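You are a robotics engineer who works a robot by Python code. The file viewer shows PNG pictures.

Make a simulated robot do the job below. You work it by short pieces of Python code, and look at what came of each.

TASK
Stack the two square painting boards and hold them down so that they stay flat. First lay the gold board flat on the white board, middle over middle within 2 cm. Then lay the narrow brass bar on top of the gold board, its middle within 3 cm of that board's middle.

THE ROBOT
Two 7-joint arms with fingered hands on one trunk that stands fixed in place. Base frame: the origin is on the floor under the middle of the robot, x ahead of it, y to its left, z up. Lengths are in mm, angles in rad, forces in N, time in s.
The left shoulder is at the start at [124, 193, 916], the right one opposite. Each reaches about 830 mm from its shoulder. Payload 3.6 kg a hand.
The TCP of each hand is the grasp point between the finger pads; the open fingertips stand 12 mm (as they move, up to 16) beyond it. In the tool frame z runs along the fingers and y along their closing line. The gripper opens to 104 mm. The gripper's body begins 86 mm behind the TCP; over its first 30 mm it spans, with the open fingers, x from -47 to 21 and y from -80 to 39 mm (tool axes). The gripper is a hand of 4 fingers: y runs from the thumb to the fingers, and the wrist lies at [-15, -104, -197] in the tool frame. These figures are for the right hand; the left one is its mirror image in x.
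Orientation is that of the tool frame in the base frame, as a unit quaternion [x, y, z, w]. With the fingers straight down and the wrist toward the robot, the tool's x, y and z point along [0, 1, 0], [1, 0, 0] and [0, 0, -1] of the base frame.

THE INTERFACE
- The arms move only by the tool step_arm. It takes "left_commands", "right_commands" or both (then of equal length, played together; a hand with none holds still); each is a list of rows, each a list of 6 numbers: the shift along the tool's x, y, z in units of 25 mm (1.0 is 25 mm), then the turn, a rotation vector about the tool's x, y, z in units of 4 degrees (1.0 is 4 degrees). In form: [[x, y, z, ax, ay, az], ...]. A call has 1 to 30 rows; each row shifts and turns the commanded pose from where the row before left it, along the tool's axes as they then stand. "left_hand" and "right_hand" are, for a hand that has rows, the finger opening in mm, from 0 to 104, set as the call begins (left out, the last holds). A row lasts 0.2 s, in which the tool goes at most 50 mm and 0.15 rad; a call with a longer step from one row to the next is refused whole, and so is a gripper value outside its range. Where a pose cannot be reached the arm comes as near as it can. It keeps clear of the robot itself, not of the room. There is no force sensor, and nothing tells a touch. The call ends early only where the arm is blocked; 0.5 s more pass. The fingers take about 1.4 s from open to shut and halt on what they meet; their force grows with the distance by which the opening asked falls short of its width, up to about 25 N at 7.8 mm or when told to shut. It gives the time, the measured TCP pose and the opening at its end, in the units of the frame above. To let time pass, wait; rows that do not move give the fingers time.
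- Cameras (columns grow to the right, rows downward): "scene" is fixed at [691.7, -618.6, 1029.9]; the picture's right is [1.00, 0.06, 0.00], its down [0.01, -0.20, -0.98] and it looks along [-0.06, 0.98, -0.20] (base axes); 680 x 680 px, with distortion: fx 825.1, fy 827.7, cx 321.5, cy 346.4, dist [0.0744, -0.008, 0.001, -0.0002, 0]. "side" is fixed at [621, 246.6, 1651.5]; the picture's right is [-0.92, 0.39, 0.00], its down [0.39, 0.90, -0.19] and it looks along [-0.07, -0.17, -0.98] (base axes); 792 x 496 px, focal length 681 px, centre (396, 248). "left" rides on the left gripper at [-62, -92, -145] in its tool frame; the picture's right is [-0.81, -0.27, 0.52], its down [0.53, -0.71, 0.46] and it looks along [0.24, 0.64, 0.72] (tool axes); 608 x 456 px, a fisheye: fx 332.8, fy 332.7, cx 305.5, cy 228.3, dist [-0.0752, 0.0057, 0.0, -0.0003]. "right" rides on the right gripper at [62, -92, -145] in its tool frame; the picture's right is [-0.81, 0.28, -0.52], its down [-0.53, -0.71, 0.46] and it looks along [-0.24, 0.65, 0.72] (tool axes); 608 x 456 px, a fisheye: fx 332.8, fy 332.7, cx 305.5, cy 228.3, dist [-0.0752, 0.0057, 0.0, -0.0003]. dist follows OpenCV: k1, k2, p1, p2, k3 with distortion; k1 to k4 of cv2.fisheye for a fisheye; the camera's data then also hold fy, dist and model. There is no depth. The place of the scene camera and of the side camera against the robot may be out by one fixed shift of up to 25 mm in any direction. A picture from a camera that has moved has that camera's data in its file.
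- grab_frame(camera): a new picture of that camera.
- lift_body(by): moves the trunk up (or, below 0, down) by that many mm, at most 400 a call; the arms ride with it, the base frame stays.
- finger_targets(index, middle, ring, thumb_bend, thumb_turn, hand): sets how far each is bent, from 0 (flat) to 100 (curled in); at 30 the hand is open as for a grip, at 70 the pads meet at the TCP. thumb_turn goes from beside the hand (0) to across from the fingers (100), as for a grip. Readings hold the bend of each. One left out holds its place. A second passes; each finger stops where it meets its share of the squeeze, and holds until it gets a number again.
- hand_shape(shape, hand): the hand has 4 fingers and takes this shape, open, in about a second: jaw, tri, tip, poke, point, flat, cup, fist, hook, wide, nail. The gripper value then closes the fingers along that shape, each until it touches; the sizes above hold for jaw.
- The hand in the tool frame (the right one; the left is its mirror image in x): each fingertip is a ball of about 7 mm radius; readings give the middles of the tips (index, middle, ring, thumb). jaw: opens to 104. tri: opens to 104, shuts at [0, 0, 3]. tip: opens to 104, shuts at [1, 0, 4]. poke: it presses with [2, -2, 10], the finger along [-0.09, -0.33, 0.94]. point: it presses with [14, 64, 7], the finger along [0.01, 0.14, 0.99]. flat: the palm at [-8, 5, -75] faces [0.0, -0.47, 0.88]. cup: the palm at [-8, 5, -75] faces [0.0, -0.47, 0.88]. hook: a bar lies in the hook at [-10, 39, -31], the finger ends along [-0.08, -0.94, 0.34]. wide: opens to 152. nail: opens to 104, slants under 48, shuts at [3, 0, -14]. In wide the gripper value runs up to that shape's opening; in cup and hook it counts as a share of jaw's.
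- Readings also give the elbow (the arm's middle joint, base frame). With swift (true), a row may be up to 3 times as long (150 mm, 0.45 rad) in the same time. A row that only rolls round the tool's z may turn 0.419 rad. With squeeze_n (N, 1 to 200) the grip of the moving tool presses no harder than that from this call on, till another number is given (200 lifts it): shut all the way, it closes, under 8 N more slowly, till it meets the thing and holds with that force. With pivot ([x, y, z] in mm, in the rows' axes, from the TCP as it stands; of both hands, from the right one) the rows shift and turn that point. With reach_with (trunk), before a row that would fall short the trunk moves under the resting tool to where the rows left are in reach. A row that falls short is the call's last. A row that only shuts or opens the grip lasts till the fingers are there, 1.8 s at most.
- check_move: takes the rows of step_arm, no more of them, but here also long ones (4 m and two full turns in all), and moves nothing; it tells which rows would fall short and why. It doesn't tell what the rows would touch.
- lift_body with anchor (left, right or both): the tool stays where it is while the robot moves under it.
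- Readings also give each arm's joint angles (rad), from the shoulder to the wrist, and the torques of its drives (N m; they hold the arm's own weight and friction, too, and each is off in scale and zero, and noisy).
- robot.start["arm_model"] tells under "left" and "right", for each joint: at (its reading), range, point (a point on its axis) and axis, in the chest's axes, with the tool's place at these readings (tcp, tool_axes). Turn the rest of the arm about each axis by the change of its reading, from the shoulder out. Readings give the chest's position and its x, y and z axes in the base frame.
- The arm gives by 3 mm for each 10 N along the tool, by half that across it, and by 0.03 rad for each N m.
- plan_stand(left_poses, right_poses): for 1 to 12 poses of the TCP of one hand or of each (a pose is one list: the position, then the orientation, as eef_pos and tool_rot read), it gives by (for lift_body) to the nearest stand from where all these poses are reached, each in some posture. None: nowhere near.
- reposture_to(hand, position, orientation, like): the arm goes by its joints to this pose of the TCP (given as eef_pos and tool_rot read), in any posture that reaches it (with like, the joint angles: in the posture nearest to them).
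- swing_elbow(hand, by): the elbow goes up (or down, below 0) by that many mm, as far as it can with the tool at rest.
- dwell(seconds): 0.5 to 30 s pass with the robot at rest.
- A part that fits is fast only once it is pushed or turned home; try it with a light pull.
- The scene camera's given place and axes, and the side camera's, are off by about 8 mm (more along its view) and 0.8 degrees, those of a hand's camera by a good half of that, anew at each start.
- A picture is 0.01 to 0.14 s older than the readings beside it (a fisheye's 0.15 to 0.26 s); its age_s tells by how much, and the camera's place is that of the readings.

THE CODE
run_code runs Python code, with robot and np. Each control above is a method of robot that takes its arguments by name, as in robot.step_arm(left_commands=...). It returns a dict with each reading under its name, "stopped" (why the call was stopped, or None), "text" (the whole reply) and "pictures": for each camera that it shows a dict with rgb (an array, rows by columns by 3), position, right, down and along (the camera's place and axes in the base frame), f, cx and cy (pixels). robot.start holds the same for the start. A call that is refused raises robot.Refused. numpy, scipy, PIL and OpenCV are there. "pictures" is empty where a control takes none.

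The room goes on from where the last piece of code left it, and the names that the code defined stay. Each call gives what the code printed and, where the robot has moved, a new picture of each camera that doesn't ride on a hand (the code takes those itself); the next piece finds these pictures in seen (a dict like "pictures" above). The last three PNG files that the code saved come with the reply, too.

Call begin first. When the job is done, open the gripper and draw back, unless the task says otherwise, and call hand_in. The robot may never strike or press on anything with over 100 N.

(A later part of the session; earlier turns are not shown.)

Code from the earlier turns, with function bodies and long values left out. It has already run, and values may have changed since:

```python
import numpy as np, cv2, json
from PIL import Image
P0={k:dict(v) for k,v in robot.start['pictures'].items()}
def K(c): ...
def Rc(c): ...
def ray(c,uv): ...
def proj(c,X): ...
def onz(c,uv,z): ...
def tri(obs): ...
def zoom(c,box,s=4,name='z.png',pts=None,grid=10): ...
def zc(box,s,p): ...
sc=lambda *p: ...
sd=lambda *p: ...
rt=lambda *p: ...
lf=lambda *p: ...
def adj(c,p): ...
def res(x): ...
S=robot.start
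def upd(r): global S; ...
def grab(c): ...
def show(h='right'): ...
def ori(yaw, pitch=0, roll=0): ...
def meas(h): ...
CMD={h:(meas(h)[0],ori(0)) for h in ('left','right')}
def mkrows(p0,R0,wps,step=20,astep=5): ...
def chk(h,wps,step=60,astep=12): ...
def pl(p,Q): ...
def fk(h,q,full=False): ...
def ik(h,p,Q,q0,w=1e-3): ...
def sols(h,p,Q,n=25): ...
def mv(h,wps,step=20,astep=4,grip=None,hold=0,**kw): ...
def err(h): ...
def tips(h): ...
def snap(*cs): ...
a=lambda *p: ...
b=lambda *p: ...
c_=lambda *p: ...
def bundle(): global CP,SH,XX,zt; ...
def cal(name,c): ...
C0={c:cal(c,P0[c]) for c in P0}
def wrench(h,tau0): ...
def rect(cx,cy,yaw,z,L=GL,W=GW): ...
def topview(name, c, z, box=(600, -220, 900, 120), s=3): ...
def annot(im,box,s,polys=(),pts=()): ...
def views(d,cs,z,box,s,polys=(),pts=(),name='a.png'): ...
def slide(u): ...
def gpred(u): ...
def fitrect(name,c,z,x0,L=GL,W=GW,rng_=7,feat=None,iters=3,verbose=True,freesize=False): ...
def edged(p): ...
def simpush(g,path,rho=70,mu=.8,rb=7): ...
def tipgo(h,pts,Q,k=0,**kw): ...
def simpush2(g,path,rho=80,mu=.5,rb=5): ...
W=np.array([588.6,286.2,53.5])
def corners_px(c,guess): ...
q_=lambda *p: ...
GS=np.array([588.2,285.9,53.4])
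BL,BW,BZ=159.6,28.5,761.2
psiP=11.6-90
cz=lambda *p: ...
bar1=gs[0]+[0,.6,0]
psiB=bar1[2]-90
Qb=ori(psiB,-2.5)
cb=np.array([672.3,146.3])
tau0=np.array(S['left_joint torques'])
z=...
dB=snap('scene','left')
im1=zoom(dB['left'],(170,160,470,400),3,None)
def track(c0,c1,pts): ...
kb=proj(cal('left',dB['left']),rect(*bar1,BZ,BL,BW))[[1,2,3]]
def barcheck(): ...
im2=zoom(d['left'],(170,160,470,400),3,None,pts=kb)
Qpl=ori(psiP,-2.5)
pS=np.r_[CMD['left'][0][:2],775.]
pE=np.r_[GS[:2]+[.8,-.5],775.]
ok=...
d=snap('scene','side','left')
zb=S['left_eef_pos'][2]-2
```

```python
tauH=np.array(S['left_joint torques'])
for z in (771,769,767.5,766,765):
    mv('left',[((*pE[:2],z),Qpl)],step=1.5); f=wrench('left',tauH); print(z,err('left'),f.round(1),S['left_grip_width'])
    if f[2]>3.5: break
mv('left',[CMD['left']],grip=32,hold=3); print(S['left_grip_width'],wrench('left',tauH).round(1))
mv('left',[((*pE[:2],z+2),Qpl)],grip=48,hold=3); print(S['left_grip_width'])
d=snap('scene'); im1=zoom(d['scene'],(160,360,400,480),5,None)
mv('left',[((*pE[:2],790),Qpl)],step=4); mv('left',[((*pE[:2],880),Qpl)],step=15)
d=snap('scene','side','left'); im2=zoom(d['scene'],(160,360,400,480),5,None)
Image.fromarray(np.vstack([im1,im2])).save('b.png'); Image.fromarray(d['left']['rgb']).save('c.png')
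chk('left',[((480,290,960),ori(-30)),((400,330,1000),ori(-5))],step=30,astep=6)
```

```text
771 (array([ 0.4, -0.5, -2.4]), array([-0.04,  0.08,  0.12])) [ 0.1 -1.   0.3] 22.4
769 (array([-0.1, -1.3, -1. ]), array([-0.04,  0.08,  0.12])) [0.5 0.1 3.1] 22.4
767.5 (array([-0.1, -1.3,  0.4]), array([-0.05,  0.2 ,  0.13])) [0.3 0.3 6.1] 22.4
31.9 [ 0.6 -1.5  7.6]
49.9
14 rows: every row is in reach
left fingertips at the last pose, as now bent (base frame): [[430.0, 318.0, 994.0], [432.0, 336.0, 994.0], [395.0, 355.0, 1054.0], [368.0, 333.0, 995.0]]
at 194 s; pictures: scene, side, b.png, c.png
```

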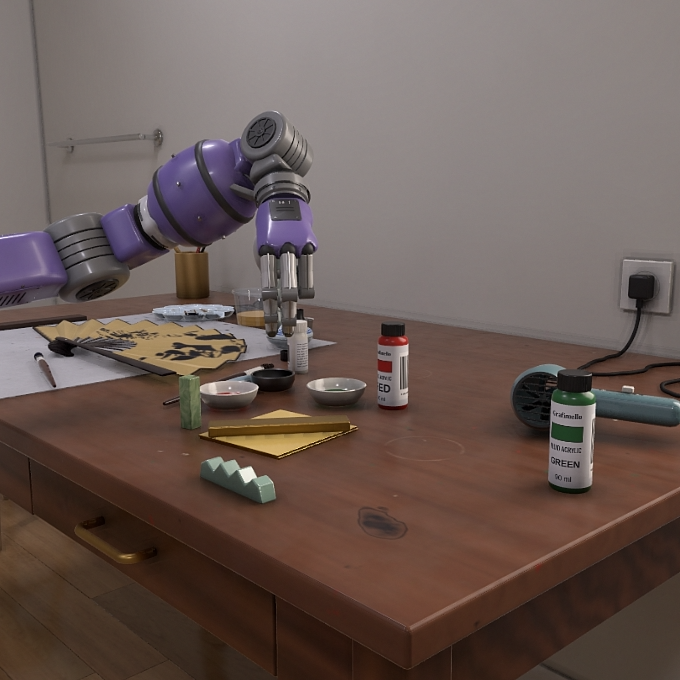

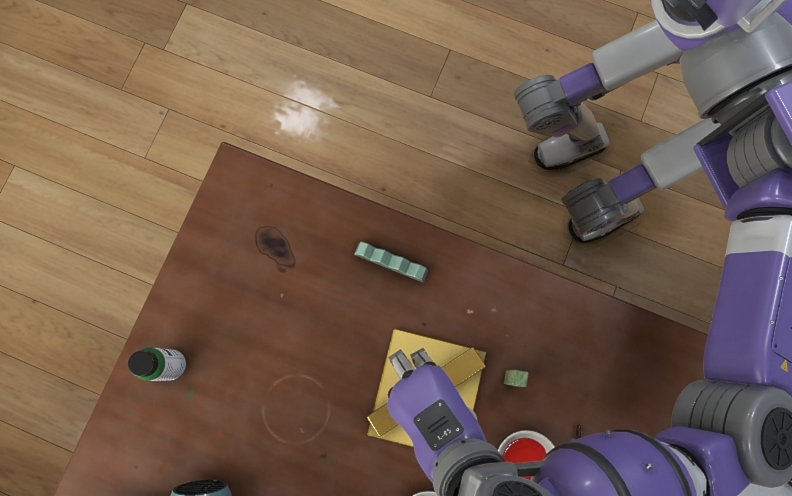

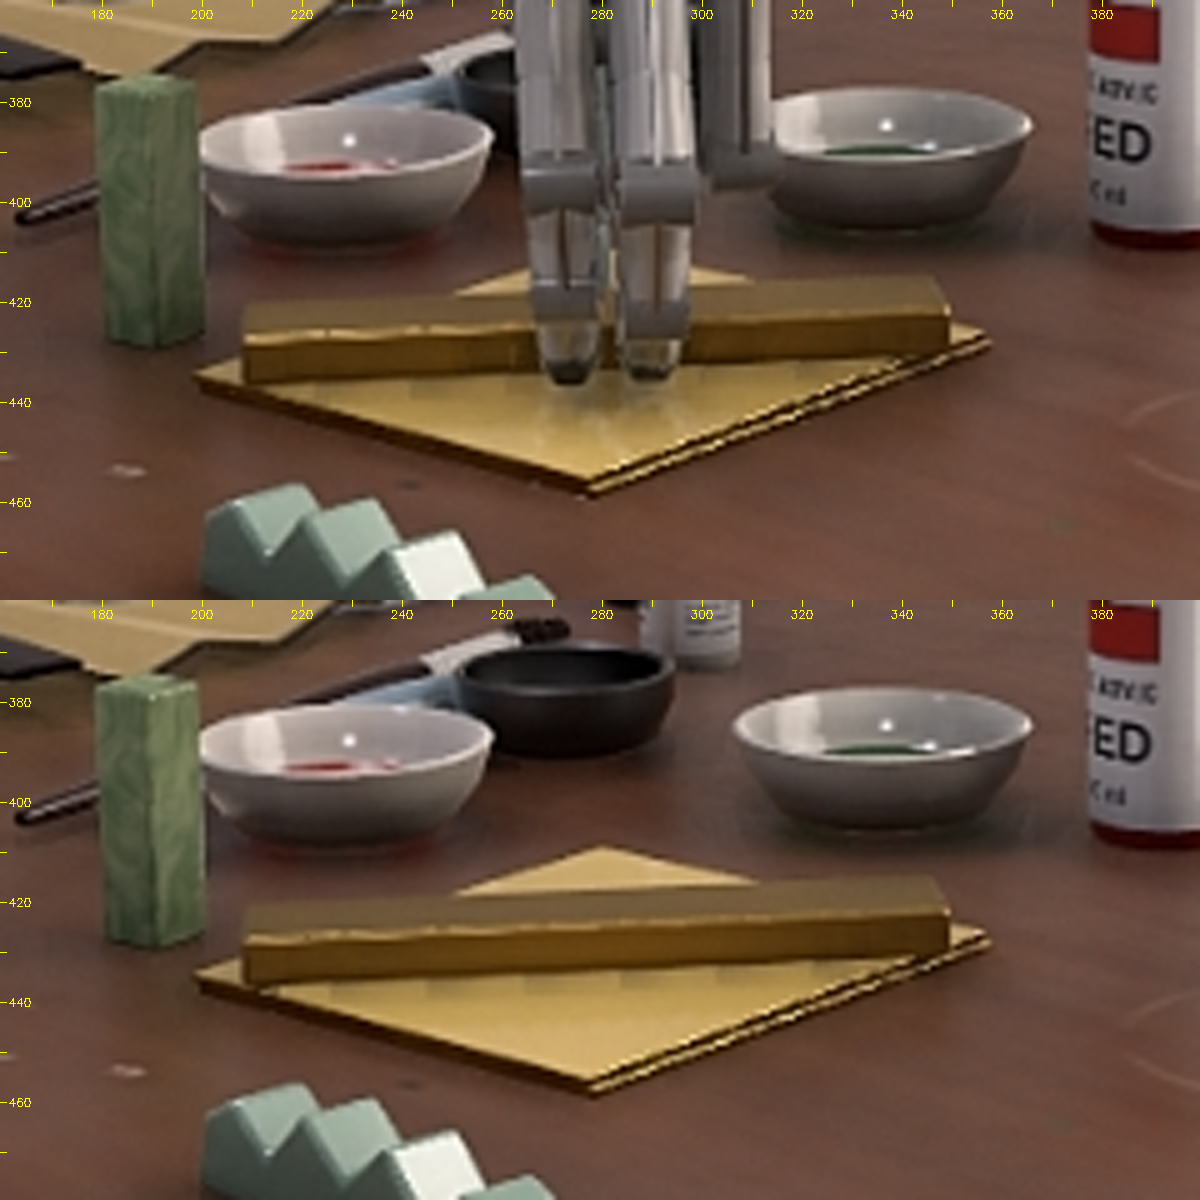

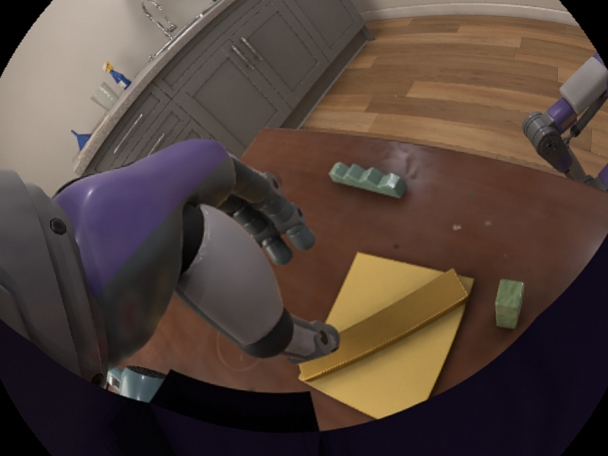

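```python
show('left'); print(err('left'))
mv('left',[((570,286,885),ori(-45)),((480,300,950),ori(-20)),((410,340,990),ori(-5))],step=18,astep=4,squeeze_n=200)
upd(robot.hand_shape(shape='jaw',hand='left'))
mv('left',[CMD['left']],grip=104,hold=2); upd(robot.dwell(seconds=2)); show('left'); print(err('left'),S['right_grip_width'],S['right_eef_pos'])
d=snap('scene','side','left')
gg=[fitrect(c,d[c],754,GS,rng_=5) for c in ('side','left')]
bb=[fitrect('side',d['side'],765.3,(GS[0],GS[1],11.6),BL,BW,rng_=5,feat=lambda im:-(im[...,0]+im[...,1])/2)]
box=(470,170,710,400)
Image.fromarray(np.hstack([annot(topview('side',P0['side'],752,box,3),box,3,[rect(*W,752)]),annot(topview('side',d['side'],765.3,box,3),box,3,[rect(W[0],W[1],11.6,765,BL,BW)]),annot(topview('side',d['side'],754,box,3),box,3,[rect(*W,752)])])).save('a.png')
Image.fromarray(np.hstack([P0['scene']['rgb'][200:600],d['scene']['rgb'][200:600]])).save('b.png')
Image.fromarray(np.hstack([P0['left']['rgb'],d['left']['rgb']])).save('c.png')
```

```text
left t 194.1 [589.1, 285.4, 879.3] [0.995, 0.1, 0.004, 0.022] w 47.8 tri [52.0, 51.0, 95.0, 52.0, 100.0] 
  tips [[-9.3, 31.0, 4.4], [9.1, 31.1, 4.3], [25.5, -7.8, -55.8], [-0.3, -31.8, 2.9]] 
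  q [2.349, 0.949, -1.084, 1.22, 2.021, -1.7, -0.937] tau [13.59, -1.11, 7.08, 1.45, 0.44, 0.4, 0.0] elbow [325.2, 429.9, 940.6]
(array([ 0.1,  0. , -0.7]), array([-0.05,  0.2 ,  0.13]))
left t 202.6 [408.1, 341.3, 988.5] [0.738, 0.674, 0.0, 0.0] w 97.9 jaw [30.0, 30.0, 30.0, 35.0, 97.0] 
  tips [[-5.8, 58.6, 3.2], [10.8, 59.1, 4.0], [28.1, 59.6, 0.5], [-0.2, -58.6, 2.0]] 
  q [2.719, 1.412, -0.948, 2.016, 1.758, -1.909, 0.562] tau [5.49, -4.93, 4.96, -2.09, -0.29, 0.61, -0.03] elbow [183.4, 498.1, 961.6]
(array([-1.9,  1.3, -1.5]), array([0.  , 0.  , 0.19])) 100.6 [429.8, -399.5, 961.5]
side [587.7 285.8  53.3 136.4 121.9] n [25 29 28 30] mad 0.42
left [587.6 286.7  53.6 136.4 121.9] n [21 26 24 22] mad 0.48
side [586.9 281.8  10.1 159.6  28.5] n [29 12  2 30] mad 0.24
at 203 s; pictures: scene, side, b.png, c.png
```

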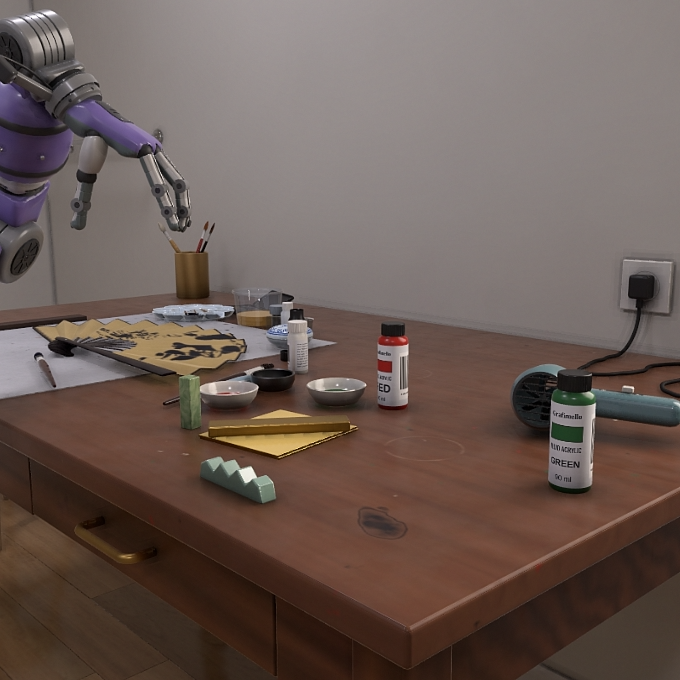

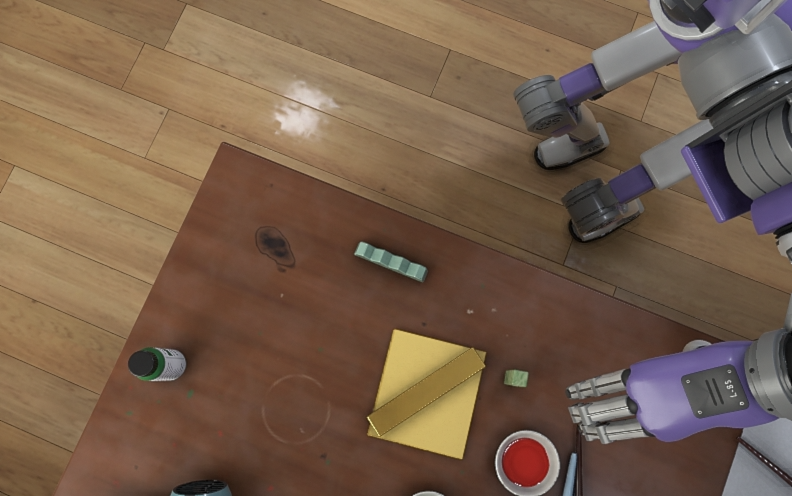

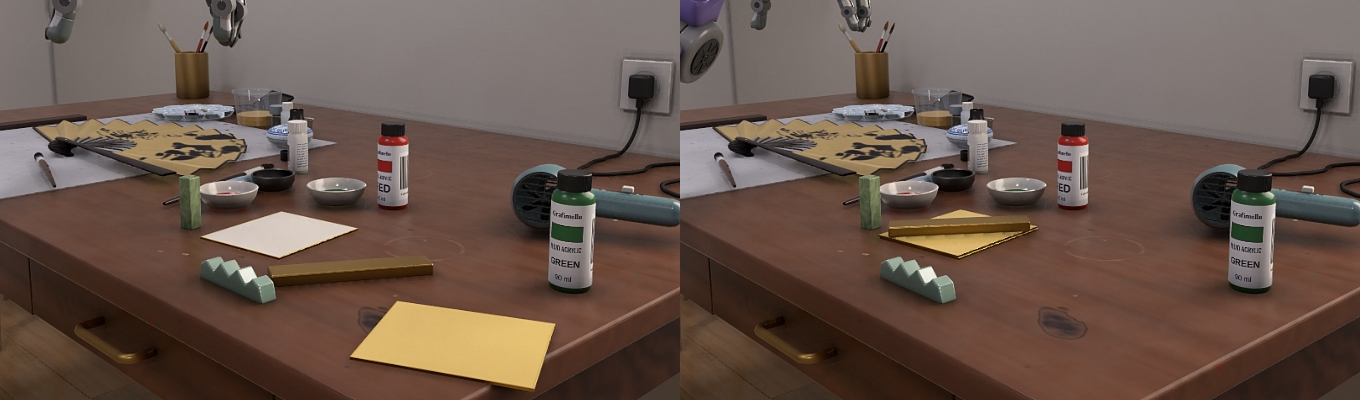

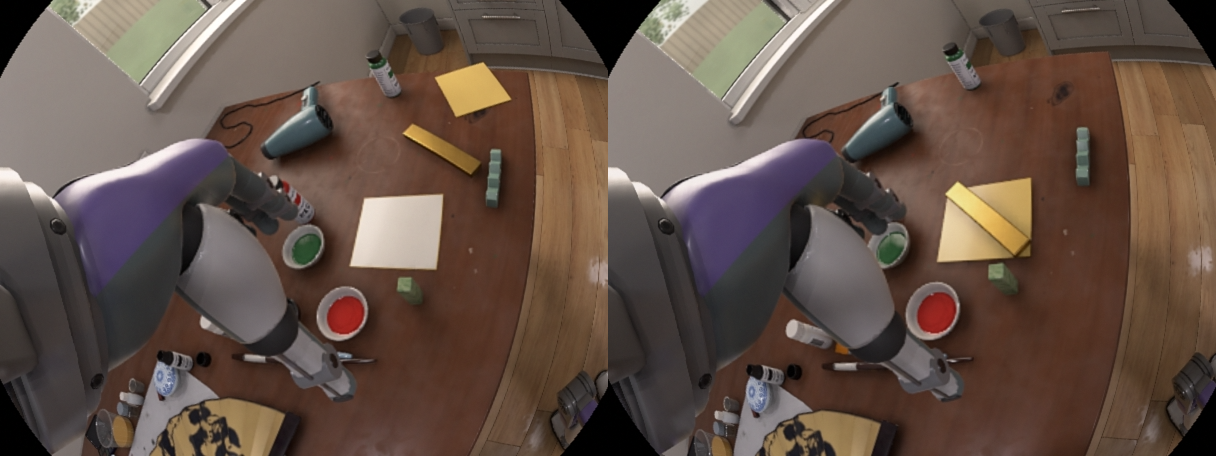

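```python
box=(480,180,700,390)
Image.fromarray(np.hstack([annot(topview('side',d['side'],765.3,box,3),box,3,[rect(W[0],W[1],11.6,765,BL,BW)]),annot(topview('side',d['side'],754,box,3),box,3,[rect(*W,752)])])).save('final.png')
```

```text
at 203 s; pictures: final.png
```

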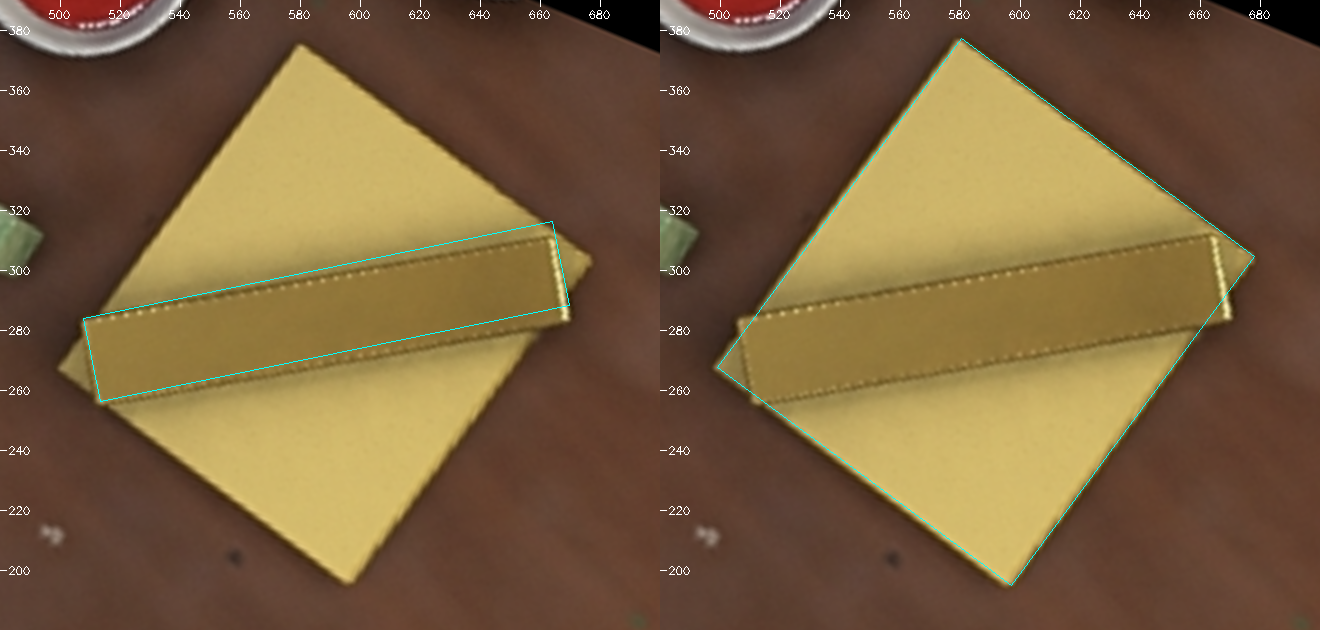

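Request:
hand_in()

```text
Handed in.
```

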